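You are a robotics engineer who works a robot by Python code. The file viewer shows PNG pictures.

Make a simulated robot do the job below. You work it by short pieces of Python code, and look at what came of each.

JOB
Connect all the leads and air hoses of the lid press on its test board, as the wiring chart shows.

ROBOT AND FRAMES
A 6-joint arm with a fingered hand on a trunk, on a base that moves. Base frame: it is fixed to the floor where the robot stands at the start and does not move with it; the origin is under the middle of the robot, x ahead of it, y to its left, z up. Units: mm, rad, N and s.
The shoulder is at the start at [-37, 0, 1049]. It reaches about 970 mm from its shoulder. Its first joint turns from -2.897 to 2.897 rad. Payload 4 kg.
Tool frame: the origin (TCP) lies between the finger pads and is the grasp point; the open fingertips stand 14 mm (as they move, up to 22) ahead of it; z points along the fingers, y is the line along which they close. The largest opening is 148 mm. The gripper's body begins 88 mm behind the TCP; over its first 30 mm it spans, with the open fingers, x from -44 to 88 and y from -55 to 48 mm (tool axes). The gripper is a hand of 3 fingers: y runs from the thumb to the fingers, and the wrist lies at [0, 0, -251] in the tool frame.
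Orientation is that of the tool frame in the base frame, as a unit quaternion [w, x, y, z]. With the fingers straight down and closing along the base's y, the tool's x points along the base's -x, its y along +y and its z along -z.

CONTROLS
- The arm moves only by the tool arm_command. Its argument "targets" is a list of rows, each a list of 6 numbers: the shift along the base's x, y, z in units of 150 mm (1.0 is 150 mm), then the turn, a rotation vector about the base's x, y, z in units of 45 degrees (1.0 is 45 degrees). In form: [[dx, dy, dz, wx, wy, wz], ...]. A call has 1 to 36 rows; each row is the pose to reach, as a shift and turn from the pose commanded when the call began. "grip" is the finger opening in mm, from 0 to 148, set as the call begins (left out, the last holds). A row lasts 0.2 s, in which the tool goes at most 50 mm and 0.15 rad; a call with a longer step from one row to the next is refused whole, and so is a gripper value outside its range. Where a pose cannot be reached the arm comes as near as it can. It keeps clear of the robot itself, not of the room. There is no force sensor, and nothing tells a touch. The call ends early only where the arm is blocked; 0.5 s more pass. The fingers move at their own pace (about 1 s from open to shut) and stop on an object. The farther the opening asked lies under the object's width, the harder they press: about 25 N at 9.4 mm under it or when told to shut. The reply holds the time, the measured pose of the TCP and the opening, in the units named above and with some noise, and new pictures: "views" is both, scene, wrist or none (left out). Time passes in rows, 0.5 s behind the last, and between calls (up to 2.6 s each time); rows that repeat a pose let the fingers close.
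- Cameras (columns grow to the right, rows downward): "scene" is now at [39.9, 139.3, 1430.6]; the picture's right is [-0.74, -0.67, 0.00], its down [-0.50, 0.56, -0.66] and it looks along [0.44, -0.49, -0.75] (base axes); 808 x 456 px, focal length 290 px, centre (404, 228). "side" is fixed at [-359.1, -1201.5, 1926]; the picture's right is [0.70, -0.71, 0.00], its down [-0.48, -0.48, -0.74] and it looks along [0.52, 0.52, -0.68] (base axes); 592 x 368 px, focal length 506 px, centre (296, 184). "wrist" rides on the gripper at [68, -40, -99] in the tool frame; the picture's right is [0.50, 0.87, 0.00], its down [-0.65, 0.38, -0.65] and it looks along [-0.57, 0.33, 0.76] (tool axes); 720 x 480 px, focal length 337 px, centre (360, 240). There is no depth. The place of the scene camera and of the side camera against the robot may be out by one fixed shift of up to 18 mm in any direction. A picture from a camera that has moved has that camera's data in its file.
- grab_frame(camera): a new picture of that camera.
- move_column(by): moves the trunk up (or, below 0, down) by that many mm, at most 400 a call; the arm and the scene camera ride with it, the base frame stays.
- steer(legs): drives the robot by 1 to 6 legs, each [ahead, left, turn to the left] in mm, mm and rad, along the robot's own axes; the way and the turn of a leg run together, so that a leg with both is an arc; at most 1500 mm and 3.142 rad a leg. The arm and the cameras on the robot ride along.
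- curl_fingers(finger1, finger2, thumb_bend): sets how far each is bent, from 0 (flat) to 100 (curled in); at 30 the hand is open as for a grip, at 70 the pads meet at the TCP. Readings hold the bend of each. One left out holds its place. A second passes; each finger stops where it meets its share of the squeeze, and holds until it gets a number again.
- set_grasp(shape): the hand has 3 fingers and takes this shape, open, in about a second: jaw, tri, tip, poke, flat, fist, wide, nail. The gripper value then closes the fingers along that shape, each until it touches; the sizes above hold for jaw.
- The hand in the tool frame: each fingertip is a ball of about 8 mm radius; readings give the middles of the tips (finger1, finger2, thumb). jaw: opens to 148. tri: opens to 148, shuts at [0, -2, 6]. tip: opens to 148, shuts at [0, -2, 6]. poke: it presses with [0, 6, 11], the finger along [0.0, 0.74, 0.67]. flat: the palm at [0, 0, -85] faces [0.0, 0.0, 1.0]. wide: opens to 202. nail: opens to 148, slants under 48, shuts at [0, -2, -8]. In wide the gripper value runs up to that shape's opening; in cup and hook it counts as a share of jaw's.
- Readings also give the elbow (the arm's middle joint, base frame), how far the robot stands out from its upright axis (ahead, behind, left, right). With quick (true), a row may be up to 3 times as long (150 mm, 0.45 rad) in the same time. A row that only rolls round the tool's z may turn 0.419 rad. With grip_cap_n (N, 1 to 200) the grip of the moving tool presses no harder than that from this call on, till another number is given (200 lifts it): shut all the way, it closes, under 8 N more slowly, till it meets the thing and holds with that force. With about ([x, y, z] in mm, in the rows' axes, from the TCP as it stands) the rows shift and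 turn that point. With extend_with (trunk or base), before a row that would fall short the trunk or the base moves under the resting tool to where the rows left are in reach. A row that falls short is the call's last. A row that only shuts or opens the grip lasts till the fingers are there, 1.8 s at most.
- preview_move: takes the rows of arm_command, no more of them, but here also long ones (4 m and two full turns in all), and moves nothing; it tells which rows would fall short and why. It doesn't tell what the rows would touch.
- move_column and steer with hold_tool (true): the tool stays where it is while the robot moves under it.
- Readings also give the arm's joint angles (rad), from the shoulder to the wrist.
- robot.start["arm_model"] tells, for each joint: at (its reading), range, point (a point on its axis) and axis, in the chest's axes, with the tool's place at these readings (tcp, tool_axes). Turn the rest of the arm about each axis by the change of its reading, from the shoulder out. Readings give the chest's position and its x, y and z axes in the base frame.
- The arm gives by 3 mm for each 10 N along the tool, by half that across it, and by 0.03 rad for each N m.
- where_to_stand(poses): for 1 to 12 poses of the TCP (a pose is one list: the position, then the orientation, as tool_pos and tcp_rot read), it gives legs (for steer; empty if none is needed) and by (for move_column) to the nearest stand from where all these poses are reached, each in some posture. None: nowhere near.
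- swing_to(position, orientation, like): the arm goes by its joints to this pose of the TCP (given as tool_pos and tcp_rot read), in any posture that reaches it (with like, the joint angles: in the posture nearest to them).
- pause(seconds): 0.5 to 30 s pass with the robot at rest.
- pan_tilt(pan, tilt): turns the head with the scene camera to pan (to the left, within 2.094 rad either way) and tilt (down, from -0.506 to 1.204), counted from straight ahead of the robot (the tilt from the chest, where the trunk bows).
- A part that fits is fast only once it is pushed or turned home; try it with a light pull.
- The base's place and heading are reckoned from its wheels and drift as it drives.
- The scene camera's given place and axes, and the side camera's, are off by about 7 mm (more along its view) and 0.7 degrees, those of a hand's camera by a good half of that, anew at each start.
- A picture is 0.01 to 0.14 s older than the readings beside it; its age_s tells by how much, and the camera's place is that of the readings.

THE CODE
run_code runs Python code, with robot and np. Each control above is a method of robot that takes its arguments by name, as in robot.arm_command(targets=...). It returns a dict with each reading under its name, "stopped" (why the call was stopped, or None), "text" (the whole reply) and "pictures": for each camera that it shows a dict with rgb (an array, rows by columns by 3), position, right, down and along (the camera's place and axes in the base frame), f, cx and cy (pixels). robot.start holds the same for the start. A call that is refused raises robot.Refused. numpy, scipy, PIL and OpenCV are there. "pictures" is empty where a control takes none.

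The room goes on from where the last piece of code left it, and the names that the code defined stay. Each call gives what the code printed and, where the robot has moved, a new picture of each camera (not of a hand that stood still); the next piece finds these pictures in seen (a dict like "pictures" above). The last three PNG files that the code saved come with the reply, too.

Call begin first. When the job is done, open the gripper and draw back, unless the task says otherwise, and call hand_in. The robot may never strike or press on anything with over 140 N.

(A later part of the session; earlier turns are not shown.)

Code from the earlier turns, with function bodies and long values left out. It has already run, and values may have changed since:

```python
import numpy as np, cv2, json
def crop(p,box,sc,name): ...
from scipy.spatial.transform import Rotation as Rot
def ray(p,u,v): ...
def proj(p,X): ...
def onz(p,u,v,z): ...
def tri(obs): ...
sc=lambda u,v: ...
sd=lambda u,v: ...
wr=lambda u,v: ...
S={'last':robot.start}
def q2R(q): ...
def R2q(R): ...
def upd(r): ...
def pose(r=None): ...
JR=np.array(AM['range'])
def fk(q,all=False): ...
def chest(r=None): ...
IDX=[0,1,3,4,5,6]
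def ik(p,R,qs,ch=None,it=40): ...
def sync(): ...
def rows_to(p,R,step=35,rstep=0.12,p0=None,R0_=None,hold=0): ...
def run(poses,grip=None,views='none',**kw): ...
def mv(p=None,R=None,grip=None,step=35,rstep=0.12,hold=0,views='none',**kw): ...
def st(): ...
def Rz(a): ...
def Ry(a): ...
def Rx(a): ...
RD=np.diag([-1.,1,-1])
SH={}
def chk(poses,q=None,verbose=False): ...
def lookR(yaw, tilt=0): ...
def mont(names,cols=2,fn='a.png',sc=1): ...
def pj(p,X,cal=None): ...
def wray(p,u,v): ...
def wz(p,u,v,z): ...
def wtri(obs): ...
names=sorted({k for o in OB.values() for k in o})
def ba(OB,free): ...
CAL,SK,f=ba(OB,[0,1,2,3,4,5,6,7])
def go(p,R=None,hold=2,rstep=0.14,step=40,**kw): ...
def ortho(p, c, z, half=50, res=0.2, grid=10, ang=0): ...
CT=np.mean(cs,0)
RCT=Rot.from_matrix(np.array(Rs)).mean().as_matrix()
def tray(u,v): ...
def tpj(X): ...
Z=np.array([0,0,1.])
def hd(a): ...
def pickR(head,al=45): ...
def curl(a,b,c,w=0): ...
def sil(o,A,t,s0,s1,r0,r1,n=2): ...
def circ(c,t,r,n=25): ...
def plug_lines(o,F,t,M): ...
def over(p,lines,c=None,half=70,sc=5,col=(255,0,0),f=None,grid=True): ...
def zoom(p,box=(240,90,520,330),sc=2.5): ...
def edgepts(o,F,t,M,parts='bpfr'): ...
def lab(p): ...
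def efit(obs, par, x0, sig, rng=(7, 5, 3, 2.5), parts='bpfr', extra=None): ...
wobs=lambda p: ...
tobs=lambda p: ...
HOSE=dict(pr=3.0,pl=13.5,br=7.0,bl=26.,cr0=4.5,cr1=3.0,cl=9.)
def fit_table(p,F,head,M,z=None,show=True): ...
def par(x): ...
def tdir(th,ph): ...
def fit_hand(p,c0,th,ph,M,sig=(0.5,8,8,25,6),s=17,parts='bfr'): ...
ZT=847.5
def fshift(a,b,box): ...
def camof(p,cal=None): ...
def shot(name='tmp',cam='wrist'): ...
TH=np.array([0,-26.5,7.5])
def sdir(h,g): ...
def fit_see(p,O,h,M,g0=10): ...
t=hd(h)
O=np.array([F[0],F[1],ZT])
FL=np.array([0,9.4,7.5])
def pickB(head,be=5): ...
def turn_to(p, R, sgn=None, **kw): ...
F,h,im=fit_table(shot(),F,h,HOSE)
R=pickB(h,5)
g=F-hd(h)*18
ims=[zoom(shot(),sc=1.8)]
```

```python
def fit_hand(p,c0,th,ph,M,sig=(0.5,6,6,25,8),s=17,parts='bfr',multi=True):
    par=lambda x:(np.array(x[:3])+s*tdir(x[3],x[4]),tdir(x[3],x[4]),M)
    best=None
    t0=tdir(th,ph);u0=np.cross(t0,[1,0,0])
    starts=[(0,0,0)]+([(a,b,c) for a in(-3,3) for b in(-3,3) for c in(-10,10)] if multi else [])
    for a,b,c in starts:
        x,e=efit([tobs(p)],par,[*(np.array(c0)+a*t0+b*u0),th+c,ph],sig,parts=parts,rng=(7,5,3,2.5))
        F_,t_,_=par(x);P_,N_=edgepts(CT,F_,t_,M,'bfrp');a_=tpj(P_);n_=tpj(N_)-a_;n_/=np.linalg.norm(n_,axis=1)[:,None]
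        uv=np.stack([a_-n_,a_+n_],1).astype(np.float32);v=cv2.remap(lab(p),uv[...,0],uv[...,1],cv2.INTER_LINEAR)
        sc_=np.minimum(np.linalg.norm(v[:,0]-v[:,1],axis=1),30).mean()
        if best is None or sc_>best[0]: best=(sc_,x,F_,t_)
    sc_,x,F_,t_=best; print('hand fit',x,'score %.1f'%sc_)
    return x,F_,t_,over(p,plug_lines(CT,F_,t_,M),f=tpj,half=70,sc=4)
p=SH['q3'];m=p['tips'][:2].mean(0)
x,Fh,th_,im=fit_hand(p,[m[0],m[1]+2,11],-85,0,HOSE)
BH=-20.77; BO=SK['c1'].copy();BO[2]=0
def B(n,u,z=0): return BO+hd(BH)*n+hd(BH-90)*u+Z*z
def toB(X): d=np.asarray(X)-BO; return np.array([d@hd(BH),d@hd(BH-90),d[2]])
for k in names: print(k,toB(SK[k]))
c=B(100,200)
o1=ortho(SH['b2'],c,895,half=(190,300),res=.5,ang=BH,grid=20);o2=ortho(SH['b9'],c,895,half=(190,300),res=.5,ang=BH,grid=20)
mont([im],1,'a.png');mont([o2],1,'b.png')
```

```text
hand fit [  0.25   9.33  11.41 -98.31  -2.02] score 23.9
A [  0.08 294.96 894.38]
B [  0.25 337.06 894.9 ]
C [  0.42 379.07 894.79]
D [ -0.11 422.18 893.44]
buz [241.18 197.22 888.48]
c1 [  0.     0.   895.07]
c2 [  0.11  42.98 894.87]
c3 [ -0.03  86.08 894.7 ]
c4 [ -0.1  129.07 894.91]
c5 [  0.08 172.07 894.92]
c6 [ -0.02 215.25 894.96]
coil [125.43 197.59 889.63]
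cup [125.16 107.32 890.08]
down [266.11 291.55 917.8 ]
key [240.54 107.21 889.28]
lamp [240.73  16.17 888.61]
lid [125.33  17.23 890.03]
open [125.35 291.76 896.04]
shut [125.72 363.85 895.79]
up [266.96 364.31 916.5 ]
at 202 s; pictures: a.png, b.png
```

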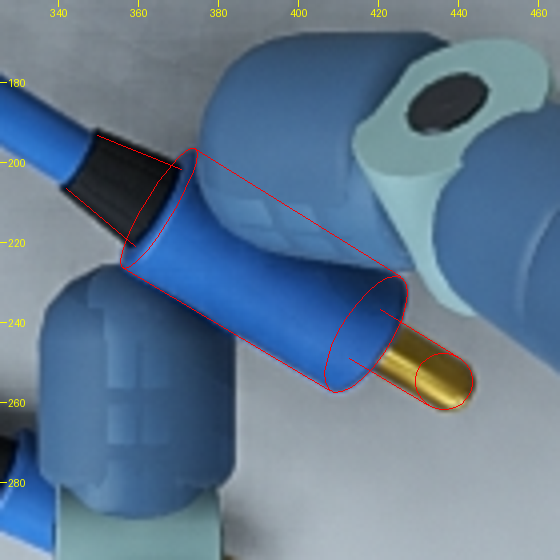

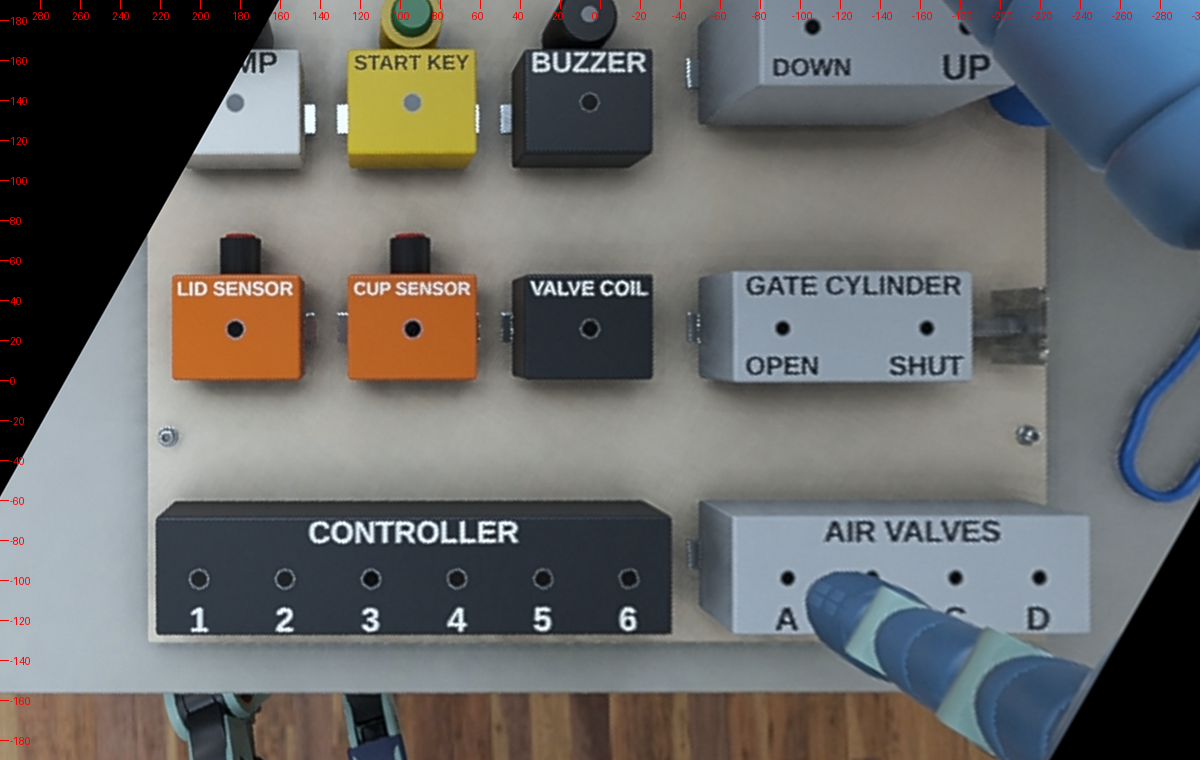

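```python
curl(None,None,20)
TIPt=Fh+th_*(HOSE['pl']-HOSE['pr'])   # centre of the pin's round end, tool frame
hv=152
Rv=pickB(hv,43)
Wp=B(31.5+3,8,888)
p1=Wp+hd(BH)*10+Z*45-Rv@TIPt
ps=rows_to(S['p']+Z*60,S['R'],step=10); ps+=rows_to(p1,Rv,step=14,rstep=.06,p0=ps[-1][0],R0_=ps[-1][1],hold=2)
print(chk(ps),chk(ps+rows_to(Wp+Z*25,pickB(hv,0),p0=p1,R0_=Rv)))
if chk(ps)[0]>0.02:
    run(ps); st(); print(S['last']['fingertips'])
    p=shot('v0'); x,Fh,th_,im=fit_hand(p,x[:3],x[3],x[4],HOSE); mont([im],1)
```

```text
bend [66.0, 68.0, 30.0] [[13.3, 5.7, 5.9], [-10.5, 5.6, 5.2], [0.5, -94.8, 0.6]] 87.0
(np.float64(0.20711523933364573), np.float64(0.3832154201238511), array([ 0.25,  0.01,  0.  ,  2.36, -2.35,  0.18, -0.58])) (np.float64(-0.031653378747495076), np.float64(1.0132658506607908), array([ 0.33,  0.26,  0.  ,  1.9 ,  0.08,  0.82, -3.03]))
t 208.9 pos [ 435.5 -157.7  963.3] err [ 0.28 -0.48 -0.05] rerr [ 0.02  0.05 -0.16] g 90.6 q [0.251, 0.005, 0.0, 2.36, -2.334, 0.182, -0.588]
[[11.2, 7.1, 5.6], [-12.1, 6.8, 6.1], [0.2, -97.6, -2.9]]
hand fit [  0.38   8.99  17.02 -60.8  -12.61] score 14.3
at 209 s; pictures: scene, wrist, side, a.png
```

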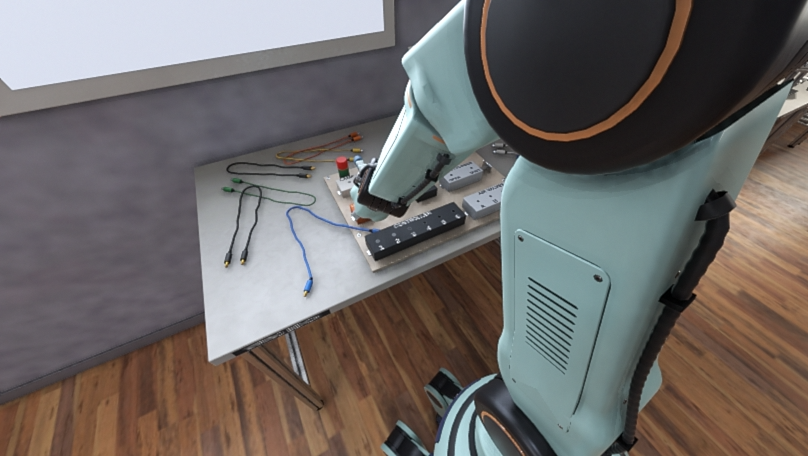

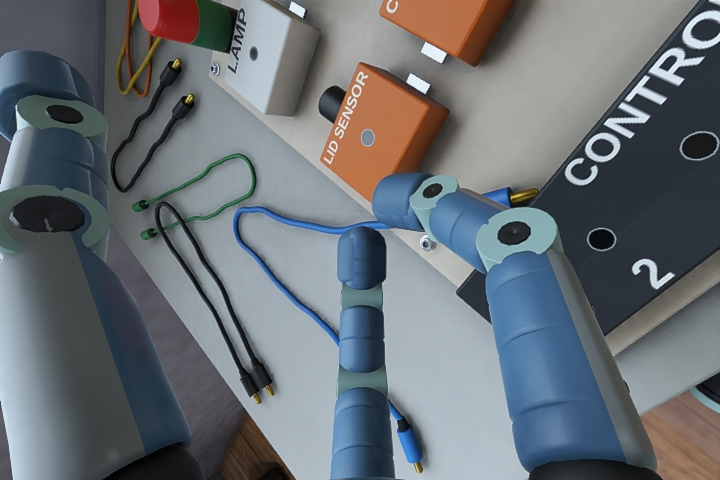

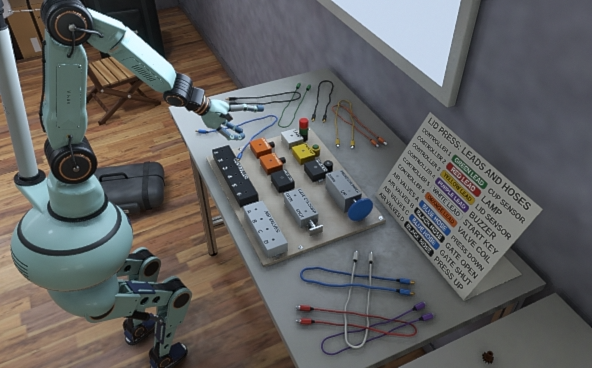

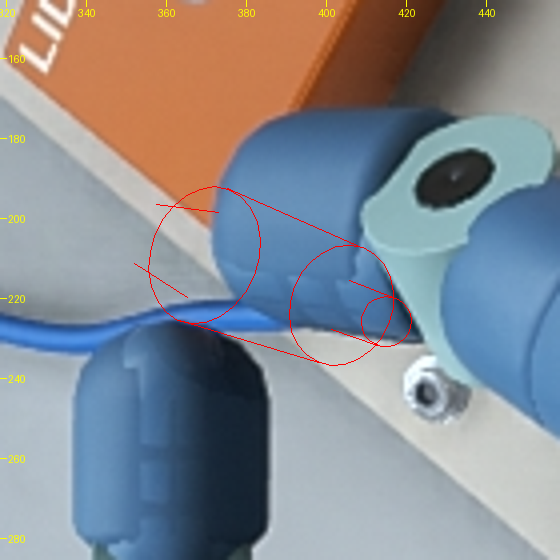

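```python
curl(55,55,45)
mv(S['p']+Z*60)
q=np.array(S['last']['joint angles'])
def plan_q(p,R,qs=None):
    # all postures for a pose, elbow up
    out=[]
    c,C=chest();d=C.T@(np.asarray(p)-R[:,2]*251-c);a=-np.arctan2(d[1],d[0]-30)
    for j5,j6 in[(0,1),(2.5,-1),(-2.5,-1),(1.5,1),(-1.5,1),(0,-.6),(2.5,.6),(-2.5,.6)]:
        for j7 in(-2,0,2):
            q,e=ik(p,R,[a,.4,0,1.5,j5,j6,j7],it=60)
            q[[4,6]]=(q[[4,6]]+np.pi)%(2*np.pi)-np.pi
            if e<1e-3 and q[3]>0 and not any(np.abs(q-o).max()<.05 for o in out): out.append(q)
    return [(round(float(np.minimum(q-JR[:,0],JR[:,1]-q)[IDX].min()),2),q) for q in out]
def swing(p,R,like=None):
    a=dict(position=[float(v) for v in p],orientation=R2q(R))
    if like is not None: a['like']=[float(v) for v in like]
    r=upd(robot.swing_to(**a)); S['p'],S['R']=np.asarray(p,float),R; st(); return r
p=np.array([420,-20,1000.]);R=lookR(-110,10)
sol=plan_q(p,R);print(sol)
swing(p,R,max([s_ for s_ in sol if s_[1][5]>0],key=lambda a:a[0])[1])
upd(robot.set_grasp(shape='wide')); mv(hold=3); w=shot('l5')
mont([ortho(w,(430,20),ZT+7,half=(130,170),res=.4,grid=20)],1)
```

```text
bend [55.0, 55.0, 45.0] [[30.6, 17.7, 5.7], [-30.8, 18.2, 5.8], [-0.5, -56.4, 6.1]] 65.2
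[(0.7, array([0.15, 0.09, 0.  , 1.87, 0.24, 0.98, 0.59])), (-0.04, array([ 0.15,  0.09,  0.  ,  1.87, -2.9 , -0.98, -2.55]))]
t 214.4 pos [420.1 -19.2 999.4] err [ 0.1  0.8 -0.6] rerr [ 0.1   0.18 -0.31] g 63.5 q [0.15, 0.087, 0.0, 1.871, 0.239, 0.984, 0.6]
at 216 s; pictures: scene, wrist, side, a.png
```

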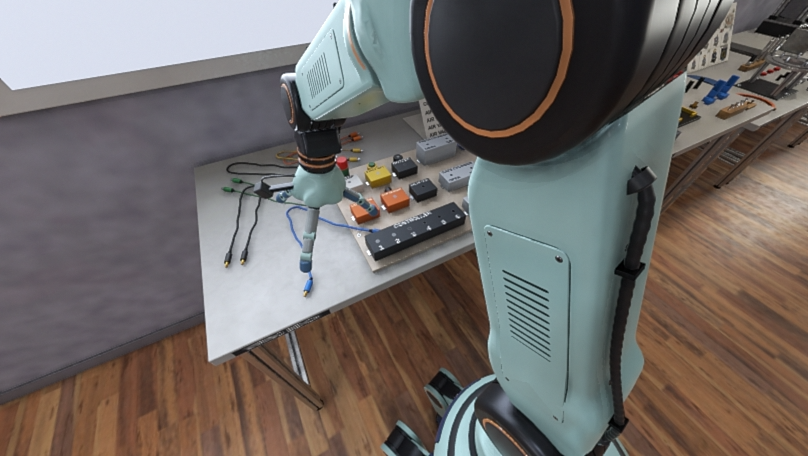

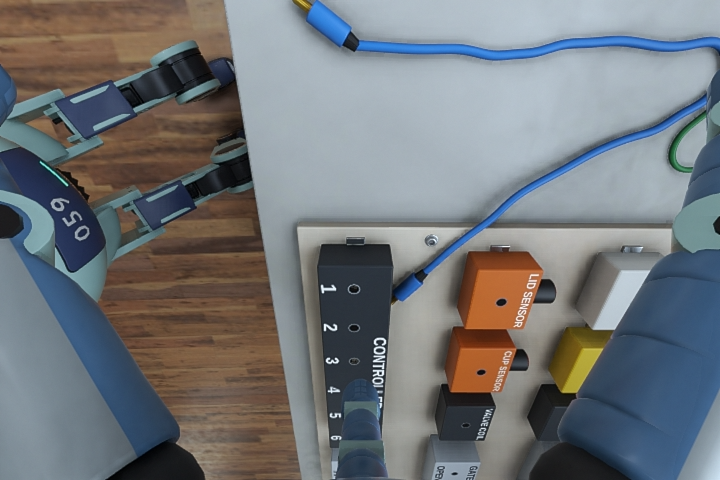

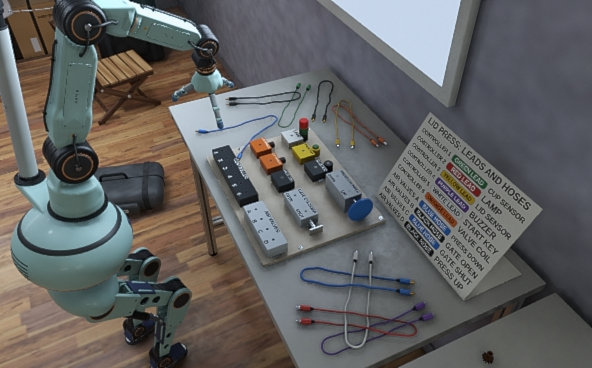

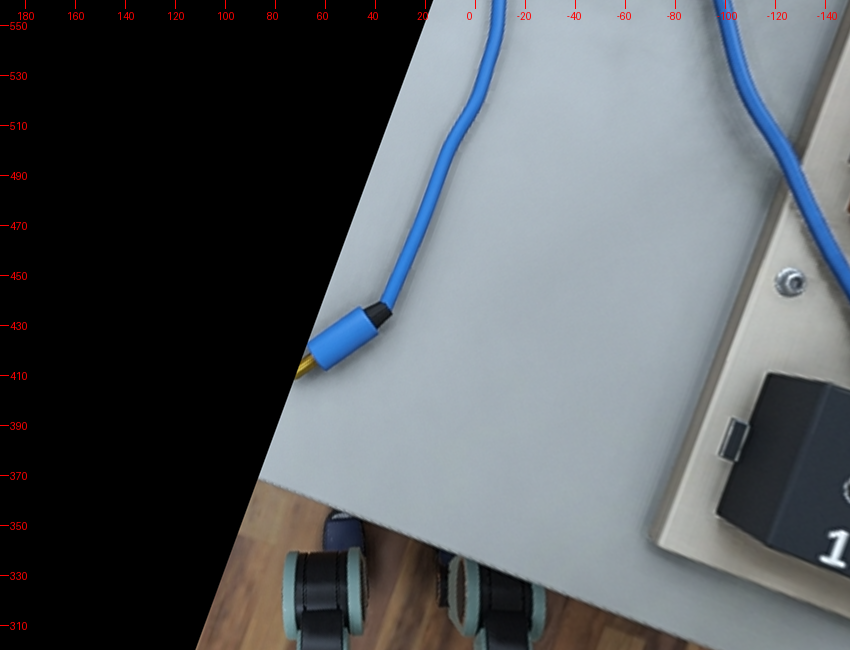

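```python
def cable_head(p,F,h,M,cr,zend=None):
    J=F-hd(h)*(M['bl']+M['cl']);o=camof(p)[0];best=None
    for a in np.arange(-75,75.1,1):
        d=-hd(h+a)-Z*(M['br']-cr)/50;d/=np.linalg.norm(d)
        ins=np.vstack(sil(o,J,d,4,36,cr-.8,cr-.8,14));out=np.vstack(sil(o,J,d,4,36,cr+.8,cr+.8,14))
        uv=np.stack([pj(p,ins),pj(p,out)],1).astype(np.float32);v=cv2.remap(lab(p),uv[...,0],uv[...,1],cv2.INTER_LINEAR)
        sc_=np.minimum(np.linalg.norm(v[:,0]-v[:,1],axis=1),30).mean()
        if best is None or sc_>best[0]: best=(sc_,h+a,d)
    return J,best[1],sil(o,J,best[2],0,40,cr,cr)
def look_plug(p,F,h,M,z0=None):
    z=(ZT if z0 is None else z0)+M['br']
    x,e=efit([wobs(p)],lambda x:(np.array([x[0],x[1],z]),hd(x[2]),M),[F[0],F[1],h],[6,6,15],parts='bfr')
    F=np.array([x[0],x[1],z]);h=x[2]
    J,hc,L=cable_head(p,F,h,M,M['r'])
    print('plug',F,'%.1f'%h,'e %.2f'%e,'joint',J,'cable %.1f'%hc)
    return F,h,J,hc,over(p,plug_lines(camof(p)[0],F,hd(h),M)+L,half=110,sc=2)
HOSE['r']=2.5
F,h,J,hc,im0=look_plug(SH['l5'],[417.5,62.5],124,HOSE)
def stdR(hc,tilt=0,roll=0): return Rz(hc-180)@RD@Ry(-tilt)@Rx(roll)
upd(robot.set_grasp(shape='jaw'))
R=stdR(hc); go(np.r_[J[:2],ZT+70]-R@[26,-4,0],R,grip=60); F,h,J,hc,im1=look_plug(shot('k0'),F,h,HOSE)
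mont([im0,im1]); print(stdR(180,30))
```

```text
plug [417.25  63.49 854.5 ] 124.7 e 0.06 joint [437.18  34.72 854.5 ] cable 159.7
plug [416.62  63.38 854.5 ] 125.3 e 0.07 joint [436.82  34.8  854.5 ] cable 160.3
[[-0.87  0.    0.5 ]
 [ 0.    1.    0.  ]
 [-0.5   0.   -0.87]]
at 221 s; pictures: scene, wrist, side, a.png
```

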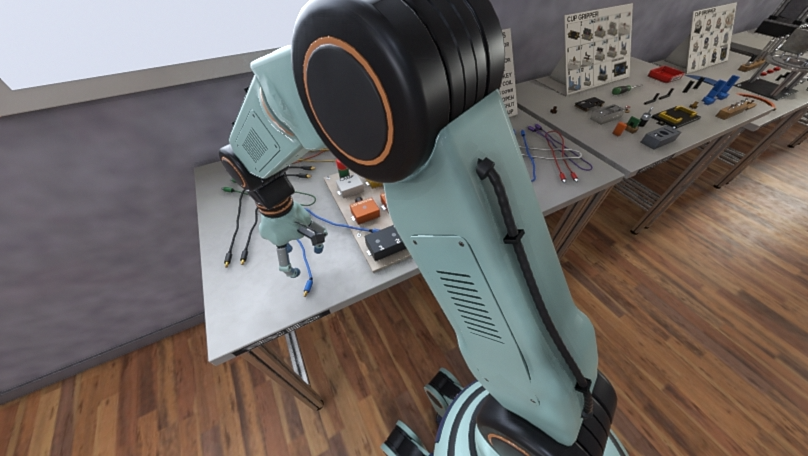

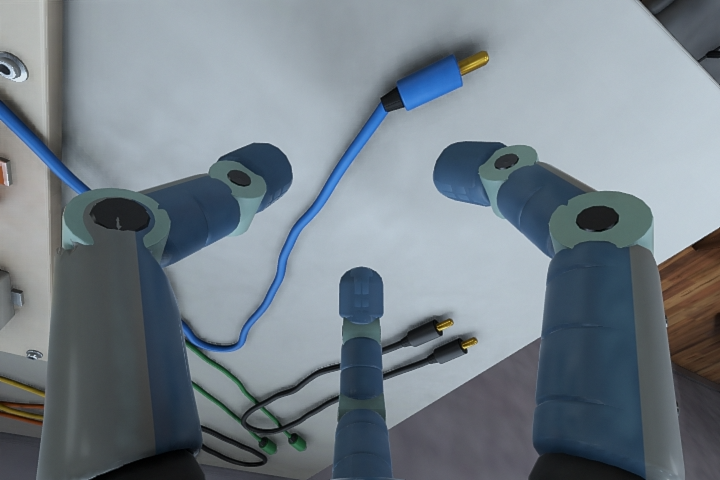

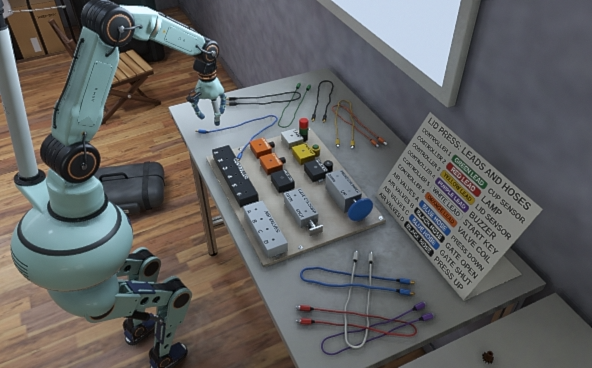

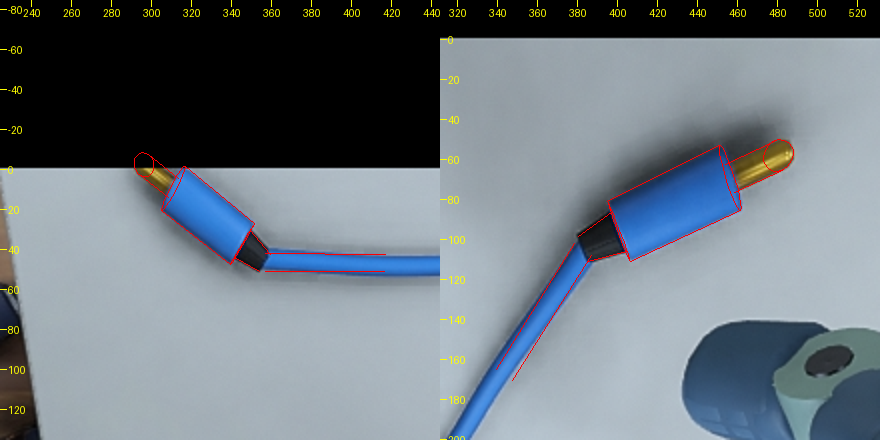

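```python
R=stdR(hc); G=np.r_[J[:2],ZT]-R@[24,-4,0]
mv(G+Z*35,R,grip=20,step=8,hold=2); mv(G+Z*18.3,step=4,hold=1); ims=[zoom(shot(),(240,20,560,330),1.6)]
mv(grip=0,hold=4,grip_cap_n=10); print(S['last']['fingertips'],S['last']['grip_width']); ims.append(zoom(shot(),(240,20,560,330),1.6))
for H in [35,55,85]:
    mv(G+Z*H,step=5,hold=2); print(S['last']['fingertips'],S['last']['grip_width']); ims.append(zoom(shot('d%d'%H),(240,20,560,330),1.6))
upd(robot.pause(seconds=4)); print(S['last']['fingertips']); ims.append(zoom(shot('d0'),(240,20,560,330),1.6))
mont(ims,3)
```

```text
[[7.7, 4.4, 6.7], [-6.2, 6.4, 7.1], [-0.2, -9.5, 7.1]] 0.0
[[7.1, 4.0, 7.2], [-2.0, 6.4, 6.3], [0.1, -9.8, 7.9]] 0.0
[[7.1, 4.0, 7.2], [-2.0, 6.4, 6.3], [0.1, -9.8, 7.9]] 0.0
[[7.1, 4.0, 7.2], [-2.0, 6.4, 6.3], [0.1, -9.8, 7.9]] 0.0
[[7.1, 4.0, 7.2], [-2.0, 6.4, 6.3], [0.1, -9.8, 7.9]]
at 235 s; pictures: scene, wrist, side, a.png
```

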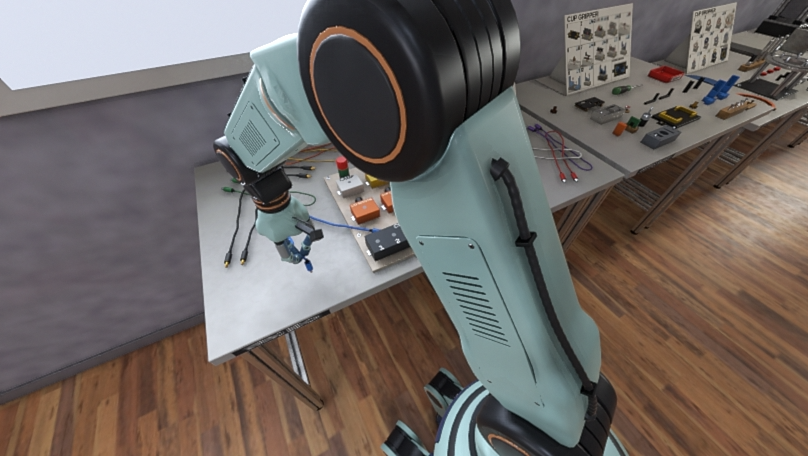

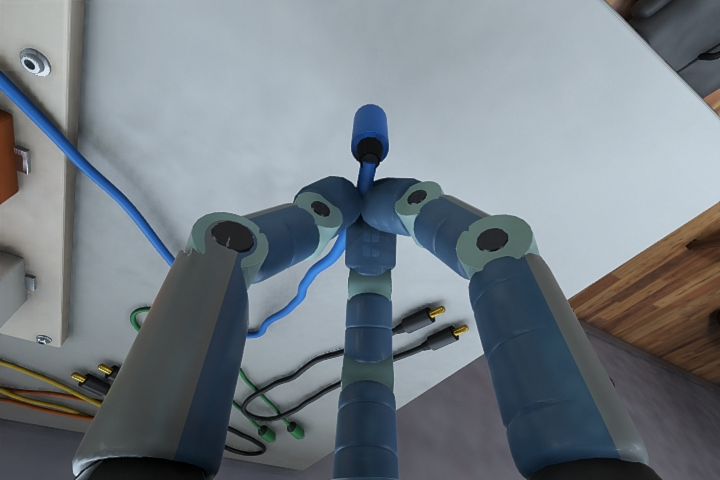

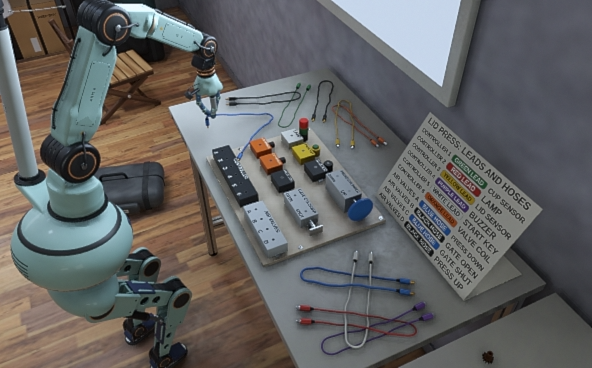

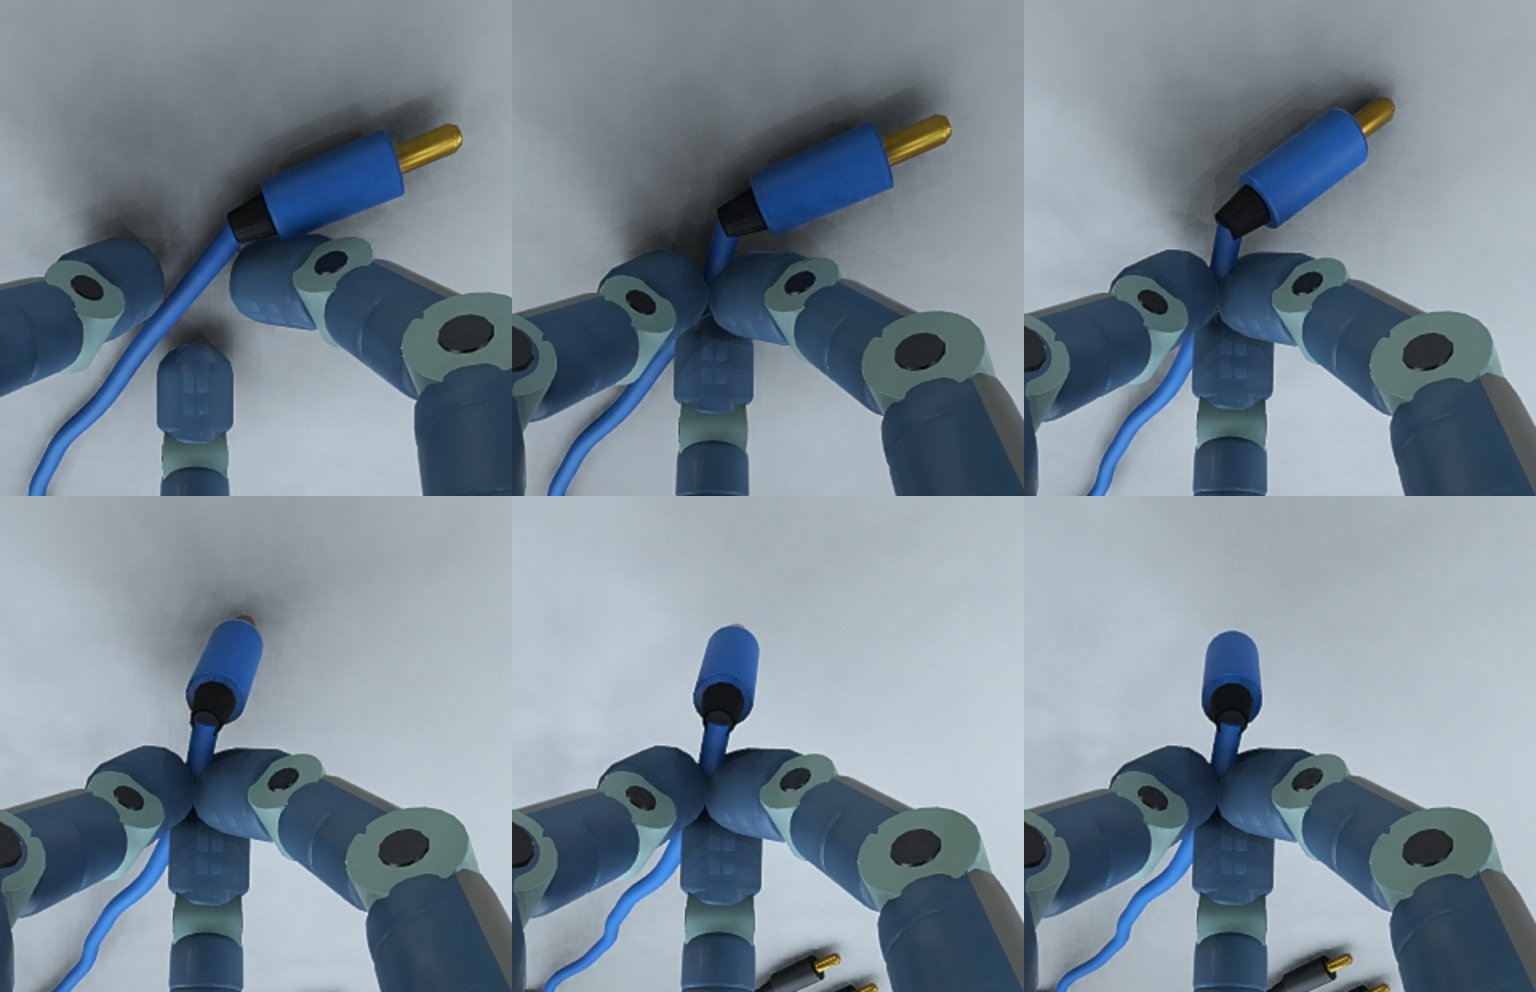

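```python
def fit_hang(p,J0,M,dsig=1.5,d0=None):
    # joint J (tool frame) and direction; start from gravity
    gdir=p['cR'].T@(-Z) if d0 is None else d0
    a=np.cross(gdir,[.5,.866,0]);a/=np.linalg.norm(a);b=np.cross(gdir,a);L=M['bl']+M['cl']
    def par(x):
        t_=gdir+a*np.tan(np.radians(x[3]))+b*np.tan(np.radians(x[4]));t_/=np.linalg.norm(t_)
        return np.array(x[:3])+t_*L,t_,M
    best=None
    for da in(-10,0,10):
      for db in(-8,0,8):
        x,e=efit([tobs(p)],par,[*J0,da,db],[dsig*2]*3+[25,25],parts='bfr',rng=(9,6,4,2.5))
        F_,t_,_=par(x);P_,N_=edgepts(CT,F_,t_,M,'bfrp');a_=tpj(P_);n_=tpj(N_)-a_;n_/=np.linalg.norm(n_,axis=1)[:,None]
        uv=np.stack([a_-n_,a_+n_],1).astype(np.float32);v=cv2.remap(lab(p),uv[...,0],uv[...,1],cv2.INTER_LINEAR)
        sc_=np.minimum(np.linalg.norm(v[:,0]-v[:,1],axis=1),30).mean()
        if best is None or sc_>best[0]: best=(sc_,x,F_,t_)
    sc_,x,F_,t_=best; print('hang J',x[:3],'dir world',p['cR']@t_,'score %.1f'%sc_)
    return x[:3],F_,t_,over(p,plug_lines(CT,F_,t_,M),f=tpj,half=80,sc=3)
Jt=np.array([22,-10,13.])
Jt,Fh,th_,im0=fit_hang(SH['d0'],Jt,HOSE,3)
Jw=S['p']+S['R']@Jt; ims=[im0]
for tl in(-20,-38):
    R=lookR(10,tl); mv(Jw-R@Jt,R,rstep=.05,hold=8); Jt,Fh,th_,im=fit_hang(shot('d%d'%tl),Jt,HOSE,3); ims.append(im)
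st();mont(ims,3)
```

```text
hang J [ 21.37 -10.36  11.46] dir world [-0.03  0.03 -1.  ] score 24.2
hang J [21.27 -9.94 11.1 ] dir world [ 0.01  0.02 -1.  ] score 30.0
hang J [21.01 -9.44 11.5 ] dir world [ 0.05  0.01 -1.  ] score 30.0
t 244.4 pos [448.6  27.9 944.7] err [-0.33 -0.04  0.51] rerr [-0.38  3.28 -0.2 ] g 0.0 q [-0.009, 0.024, 0.0, 2.313, 1.299, 0.096, -2.478]
at 245 s; pictures: scene, wrist, side, a.png
```

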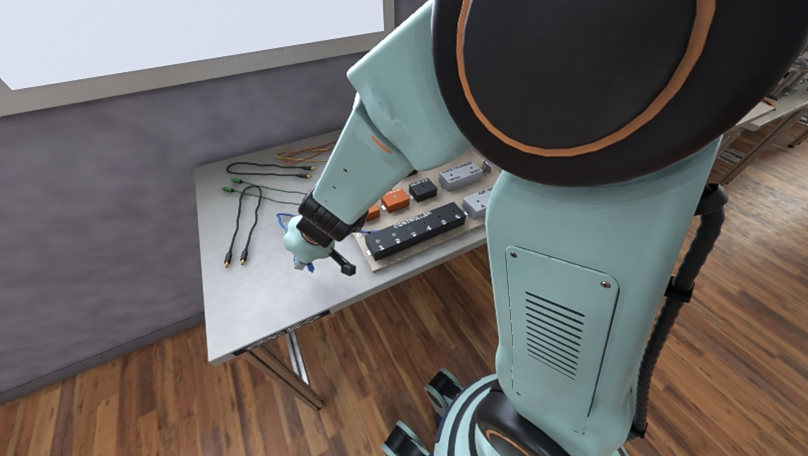

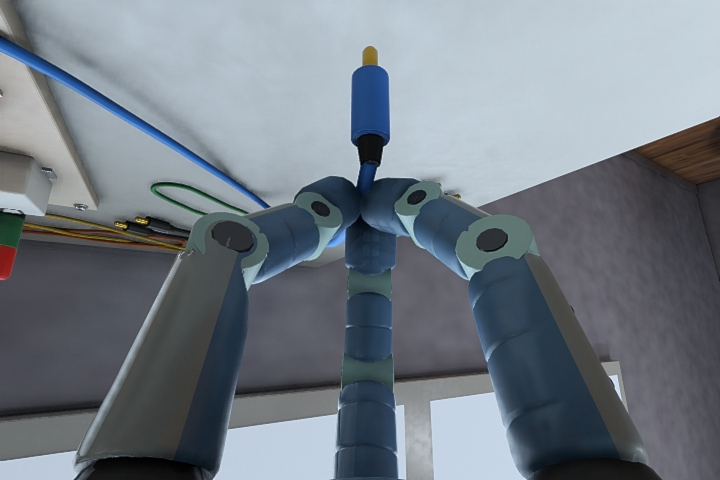

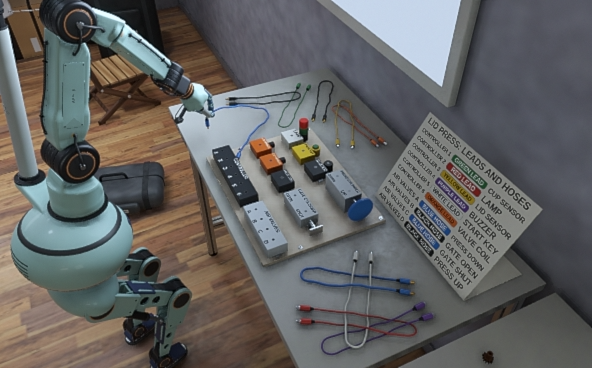

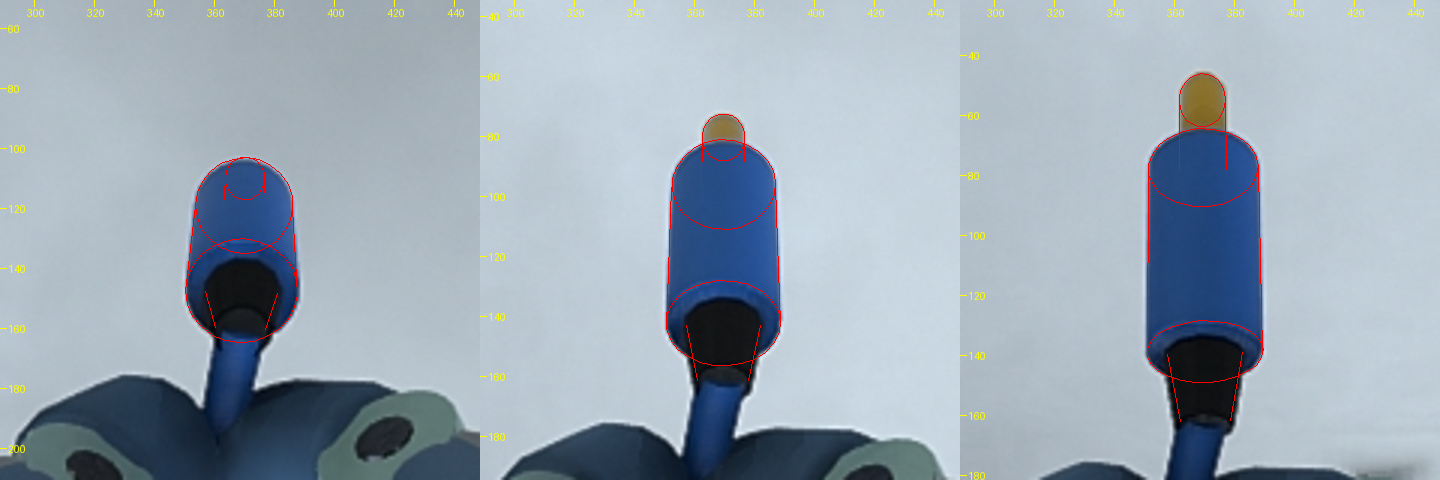

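```python
def find_sock(p,X,rng=6,rmax=6.0):
    res=.2;half=rng+rmax+2
    im=ortho(p,X,X[2],half=half,res=res,grid=0);gq=cv2.cvtColor(im,cv2.COLOR_RGB2GRAY).astype(np.float32)
    n=int(rmax/res)+3;yy,xx=np.mgrid[-n:n+1,-n:n+1];rr=np.hypot(xx,yy)*res;ms=[]
    for r_ in np.arange(2.0,rmax+.01,.4):
        k=np.exp(-.5*((rr-r_)/.2)**2);ms.append(cv2.filter2D(gq,-1,(k/k.sum()).astype(np.float32)))
    sc_=(np.diff(np.array(ms),axis=0)**2).sum(0);N=sc_.shape[0];c=(N-1)/2;m=int(rng/res)
    sub=sc_[int(c)-m:int(c)+m+2,int(c)-m:int(c)+m+2];i,j=np.unravel_index(sub.argmax(),sub.shape);i+=int(c)-m;j+=int(c)-m
    return np.array([X[0]-(i-c)*res,X[1]-(j-c)*res,X[2]]),float(np.sqrt(sub.max()))
for k in names:
    if k[0]=='c' and len(k)==2 or k in 'ABCD': SK[k][2]=894.8
for k in['lid','cup','coil','lamp','key','buz']: SK[k][2]=889.5
SK['down'][2]=SK['up'][2]=917.2; SK['open'][2]=SK['shut'][2]=895.9
def path(ws,step=20,rstep=.08,hold=2):
    ps=[];p0,R0_=S['p'],S['R']
    for p,R in ws:
        ps+=rows_to(p,R,step,rstep,p0=p0,R0_=R0_);p0,R0_=ps[-1]
    ps+=[ps[-1]]*hold
    c=chk(ps)
    if c[0]<0.02 or c[1]>0.45: raise Exception('bad path %s'%(c,))
    return ps
def LEN(M): return M['cl']+M['bl']+M['pl']
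def hover(sock,M,d0=None):
    global Jt
    p=shot('hv'); Jt,Fh,th_,_=fit_hang(p,Jt,M,1.5)
    X,sc_=find_sock(p,SK[sock]); tip=S['p']+S['R']@(Fh+th_*M['pl']); Jw=S['p']+S['R']@Jt
    print('socket',X,'vs map',X-SK[sock],'score %.0f'%sc_,'tip-sock',tip-X,'J-sock',Jw-X)
    L=[l@S['R'].T+S['p'] for l in plug_lines(CT,Fh,th_,M)]+[circ(X,Z,5.5)]
    return X,tip,Jw,over(p,L,half=80,sc=3,c=pj(p,tip)+[0,25])
R=lookR(-20,-20); X=SK['A']
J0=S['p']+S['R']@Jt
R1=lookR(0,-15)
run(path([(np.r_[J0[:2],1060]-R1@Jt,R1),(np.r_[X[:2],1060]-R@Jt,R),(X+Z*(LEN(HOSE)+25)-R@Jt,R)],hold=10)); st()
X,tip,Jw,im=hover('A',HOSE); mont([im],1)
```

```text
Traceback (most recent call last):
  File "code35", line 34, in <module>
    run(path([(np.r_[J0[:2],1060]-R1@Jt,R1),(np.r_[X[:2],1060]-R@Jt,R),(X+Z*(LEN(HOSE)+25)-R@Jt,R)],hold=10)); st()
        ~~~~^^^^^^^^^^^^^^^^^^^^^^^^^^^^^^^^^^^^^^^^^^^^^^^^^^^^^^^^^^^^^^^^^^^^^^^^^^^^^^^^^^^^^^^^^^^^^^^^
  File "code35", line 21, in path
    if c[0]<0.02 or c[1]>0.45: raise Exception('bad path %s'%(c,))
                               ^^^^^^^^^^^^^^^^^^^^^^^^^^^^^^^^^^^
Exception: bad path (np.float64(0.2760762087448283), np.float64(0.5973787403502386), array([ 1.06,  0.21,  0.  ,  1.89,  0.57,  0.75, -2.11]))
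at 245 s; pictures: none, as the robot has not moved
```

```python
R1=lookR(10,-15); mv(J0-R1@Jt,R1,rstep=.04,hold=3); st()
run(path([(np.r_[J0[:2],1060]-R1@Jt,R1),(np.r_[X[:2],1060]-R@Jt,R),(X+Z*(LEN(HOSE)+25)-R@Jt,R)],hold=10)); st()
X,tip,Jw,im=hover('A',HOSE); mont([im],1)
```

```text
t 247.5 pos [458.6  29.2 936.1] err [ 1.62 -0.16 -1.96] rerr [-0.59  2.99 -0.05] g 0.0 q [-0.049, 0.169, 0.0, 1.963, 0.028, 0.621, -1.196]
t 257.8 pos [ 290.  -406.9  986.1] err [ 1.1   0.28 -0.85] rerr [0.96 3.   0.22] g 0.0 q [1.042, 0.227, 0.0, 1.854, 0.482, 0.787, -2.03]
hang J [20.39 -9.55  9.06] dir world [ 0.03  0.02 -1.  ] score 29.1
socket [ 279.26 -401.67  894.8 ] vs map [ 6.1 -2.7  0. ] score 33 tip-sock [-5.3   3.56 27.49] J-sock [-6.6   2.45 75.96]
at 258 s; pictures: scene, wrist, side, a.png
```

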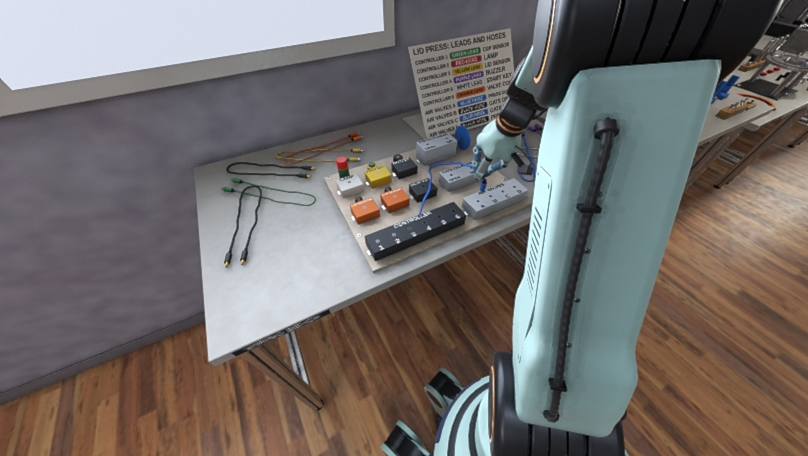

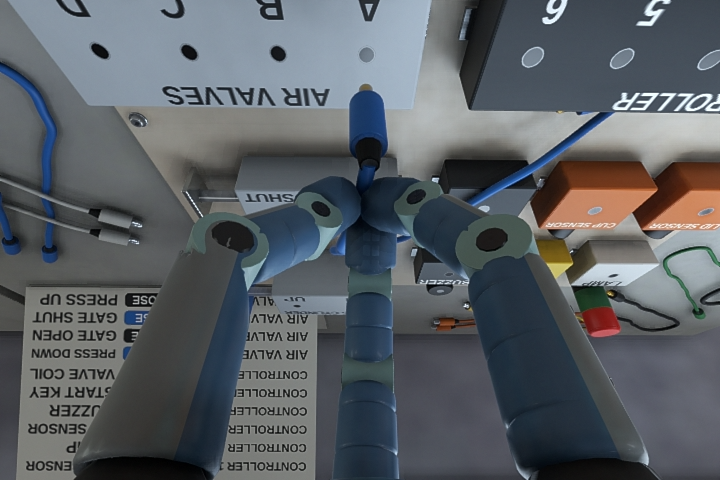

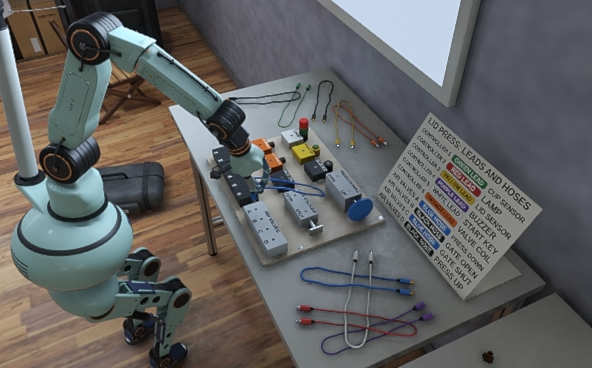

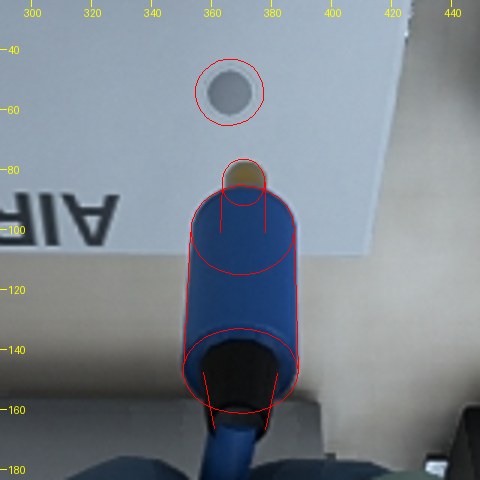

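```python
def score_model(p,o,f,F_,t_,M):
    P_,N_=edgepts(o,F_,t_,M,'bfrp');a_=f(P_);n_=f(N_)-a_;n_/=np.linalg.norm(n_,axis=1)[:,None]
    uv=np.stack([a_-n_,a_+n_],1).astype(np.float32);v=cv2.remap(lab(p),uv[...,0],uv[...,1],cv2.INTER_LINEAR)
    return np.minimum(np.linalg.norm(v[:,0]-v[:,1],axis=1),30).mean()
def fit_hang(p,J0,M,dsig=1.5,asig=2.5,wide=False):
    gdir=p['cR'].T@(-Z)
    a=np.cross(gdir,[.5,.866,0]);a/=np.linalg.norm(a);b=np.cross(gdir,a);L=M['bl']+M['cl']
    def par(x):
        t_=gdir+a*np.tan(np.radians(x[3]))+b*np.tan(np.radians(x[4]));t_/=np.linalg.norm(t_)
        return np.array(x[:3])+t_*L,t_,M
    best=None
    offs=[(i*4,j*4) for i in(-1,0,1) for j in(-1,0,1)] if wide else [(0,0),(2,0),(-2,0),(0,2),(0,-2)]
    for da,db in offs:
        x,e=efit([tobs(p)],par,[*(np.array(J0)+da*RCT[:,0]+db*RCT[:,1]),0,0],[dsig*2]*3+[asig]*2,parts='bfr',rng=(8,5,3.5,2.5))
        F_,t_,_=par(x);sc_=score_model(p,CT,tpj,F_,t_,M)
        if best is None or sc_>best[0]: best=(sc_,x,F_,t_)
    sc_,x,F_,t_=best; print('hang J',x[:3],'dir world',p['cR']@t_,'score %.1f'%sc_)
    return x[:3],F_,t_,over(p,plug_lines(CT,F_,t_,M),f=tpj,half=80,sc=3)
def resync(force=False):
    p,R=pose()
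    if force or np.linalg.norm(p-S['p'])>3.5 or np.degrees(Rot.from_matrix(R@S['R'].T).magnitude())>0.9:
        print('resync',p-S['p'],np.degrees(Rot.from_matrix(R@S['R'].T).as_rotvec())); sync()
resync(True); Jt=np.array([21.2,-10,11.3])
X,tip,Jw,im=hover('A',HOSE)
mv(S['p']+(X+Z*8-tip),step=4,hold=8)
X2,tip,Jw,im2=hover('A',HOSE); mont([im,im2])
```

```text
resync [ 1.1   0.28 -0.85] [0.96 3.   0.22]
hang J [21.18 -9.99  9.61] dir world [-0.01  0.   -1.  ] score 29.1
socket [ 275.46 -399.87  894.8 ] vs map [ 2.3 -0.9  0. ] score 33 tip-sock [-3.55  1.41 26.84] J-sock [-3.21  1.38 75.33]
hang J [21.2  -9.98  9.63] dir world [ 0.04 -0.01 -1.  ] score 30.0
socket [ 275.46 -400.07  894.8 ] vs map [ 2.3 -1.1  0. ] score 43 tip-sock [ 2.26 -0.49  8.01] J-sock [ 0.34  0.2  56.47]
at 265 s; pictures: scene, wrist, side, a.png
```

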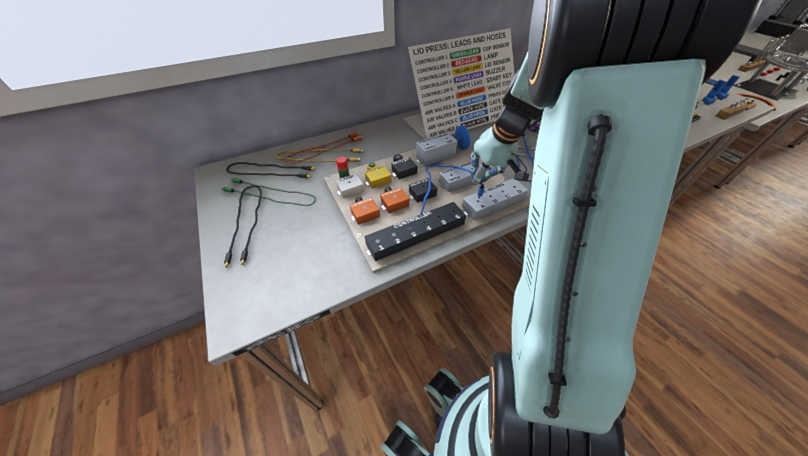

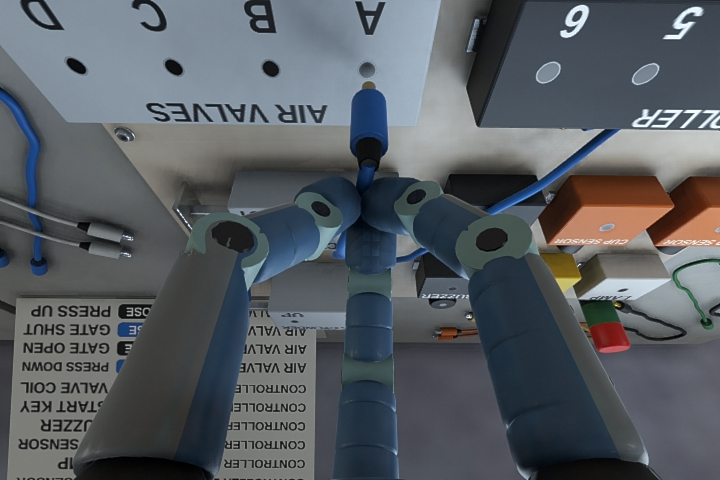

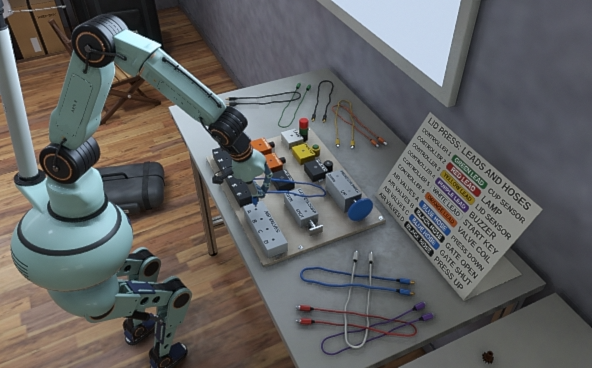

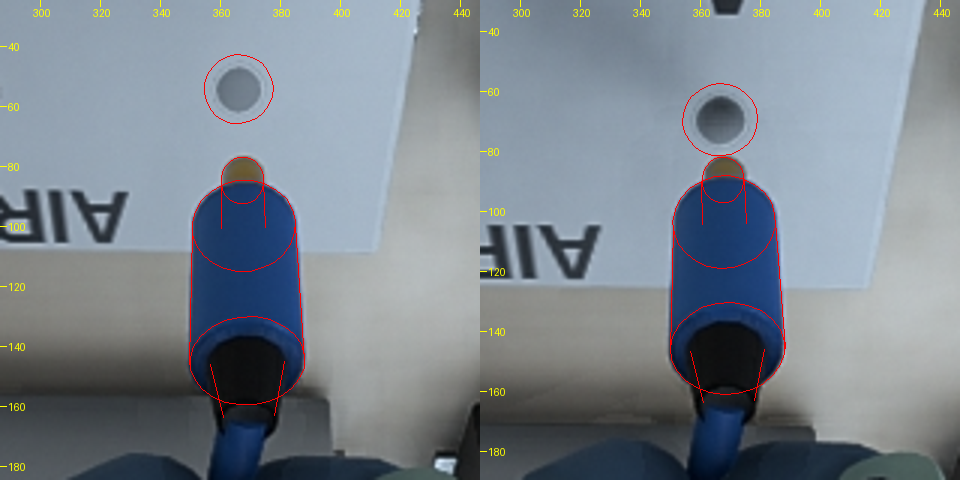

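```python
for i in range(3):
    upd(robot.pause(seconds=1.1)); X2,tip,Jw,im2=hover('A',HOSE)
d=X2-(tip+Jw)/2; P0=S['p']+np.r_[d[:2],X2[2]-tip[2]]; ims=[]
for dz in [2,-2,-5,-8,-11,-14]:
    mv(P0+Z*dz,step=2,hold=2); p=shot('i%d'%len(ims)); ims.append(zoom(p,(300,40,440,200),3)); print(dz,pose()[0]-S['p'],S['last']['fingertips'])
    if dz==-5:
        Jn,Fh,th_,_=fit_hang(p,Jt,HOSE,1.5,asig=15)
        if (S['R']@th_)[2]>-0.97: print('tilted'); break
mont(ims,3)
```

```text
hang J [ 20.99 -10.05   9.73] dir world [ 0.02 -0.   -1.  ] score 30.0
socket [ 275.46 -400.07  894.8 ] vs map [ 2.3 -1.1  0. ] score 41 tip-sock [ 1.23 -0.14  7.93] J-sock [ 0.44 -0.02 56.42]
hang J [ 21.18 -10.28   9.58] dir world [ 0.01  0.   -1.  ] score 29.9
socket [ 275.46 -400.07  894.8 ] vs map [ 2.3 -1.1  0. ] score 37 tip-sock [0.37 0.01 7.98] J-sock [ 0.11 -0.02 56.48]
hang J [ 21.23 -10.29   9.54] dir world [ 0.01 -0.   -1.  ] score 29.9
socket [ 275.46 -400.07  894.8 ] vs map [ 2.3 -1.1  0. ] score 34 tip-sock [ 0.39 -0.03  8.01] J-sock [ 0.06  0.02 56.51]
2 [0.88 0.9  0.04] [[7.1, 4.0, 7.2], [-1.8, 6.5, 6.1], [-0.2, -8.0, 8.1]]
-2 [ 0.18 -0.5   0.84] [[7.1, 4.0, 7.2], [-1.8, 6.5, 6.1], [-0.2, -8.0, 8.1]]
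-5 [-0.42  0.2   0.64] [[7.1, 4.0, 7.2], [-1.8, 6.5, 6.1], [-0.2, -8.0, 8.1]]
hang J [ 21.16 -10.3    9.13] dir world [ 0.02 -0.   -1.  ] score 26.5
-8 [ 0.08 -0.1   0.94] [[7.1, 4.0, 7.2], [-1.8, 6.5, 6.1], [-0.2, -8.0, 8.1]]
-11 [ 0.38 -0.4   0.44] [[6.6, 3.4, 6.0], [-1.1, 3.8, 5.5], [0.1, -8.5, 7.1]]
-14 [-0.82 -0.3   0.34] [[6.6, 3.4, 6.0], [-1.1, 2.7, 4.6], [0.2, -7.8, 7.4]]
at 277 s; pictures: scene, wrist, side, a.png
```

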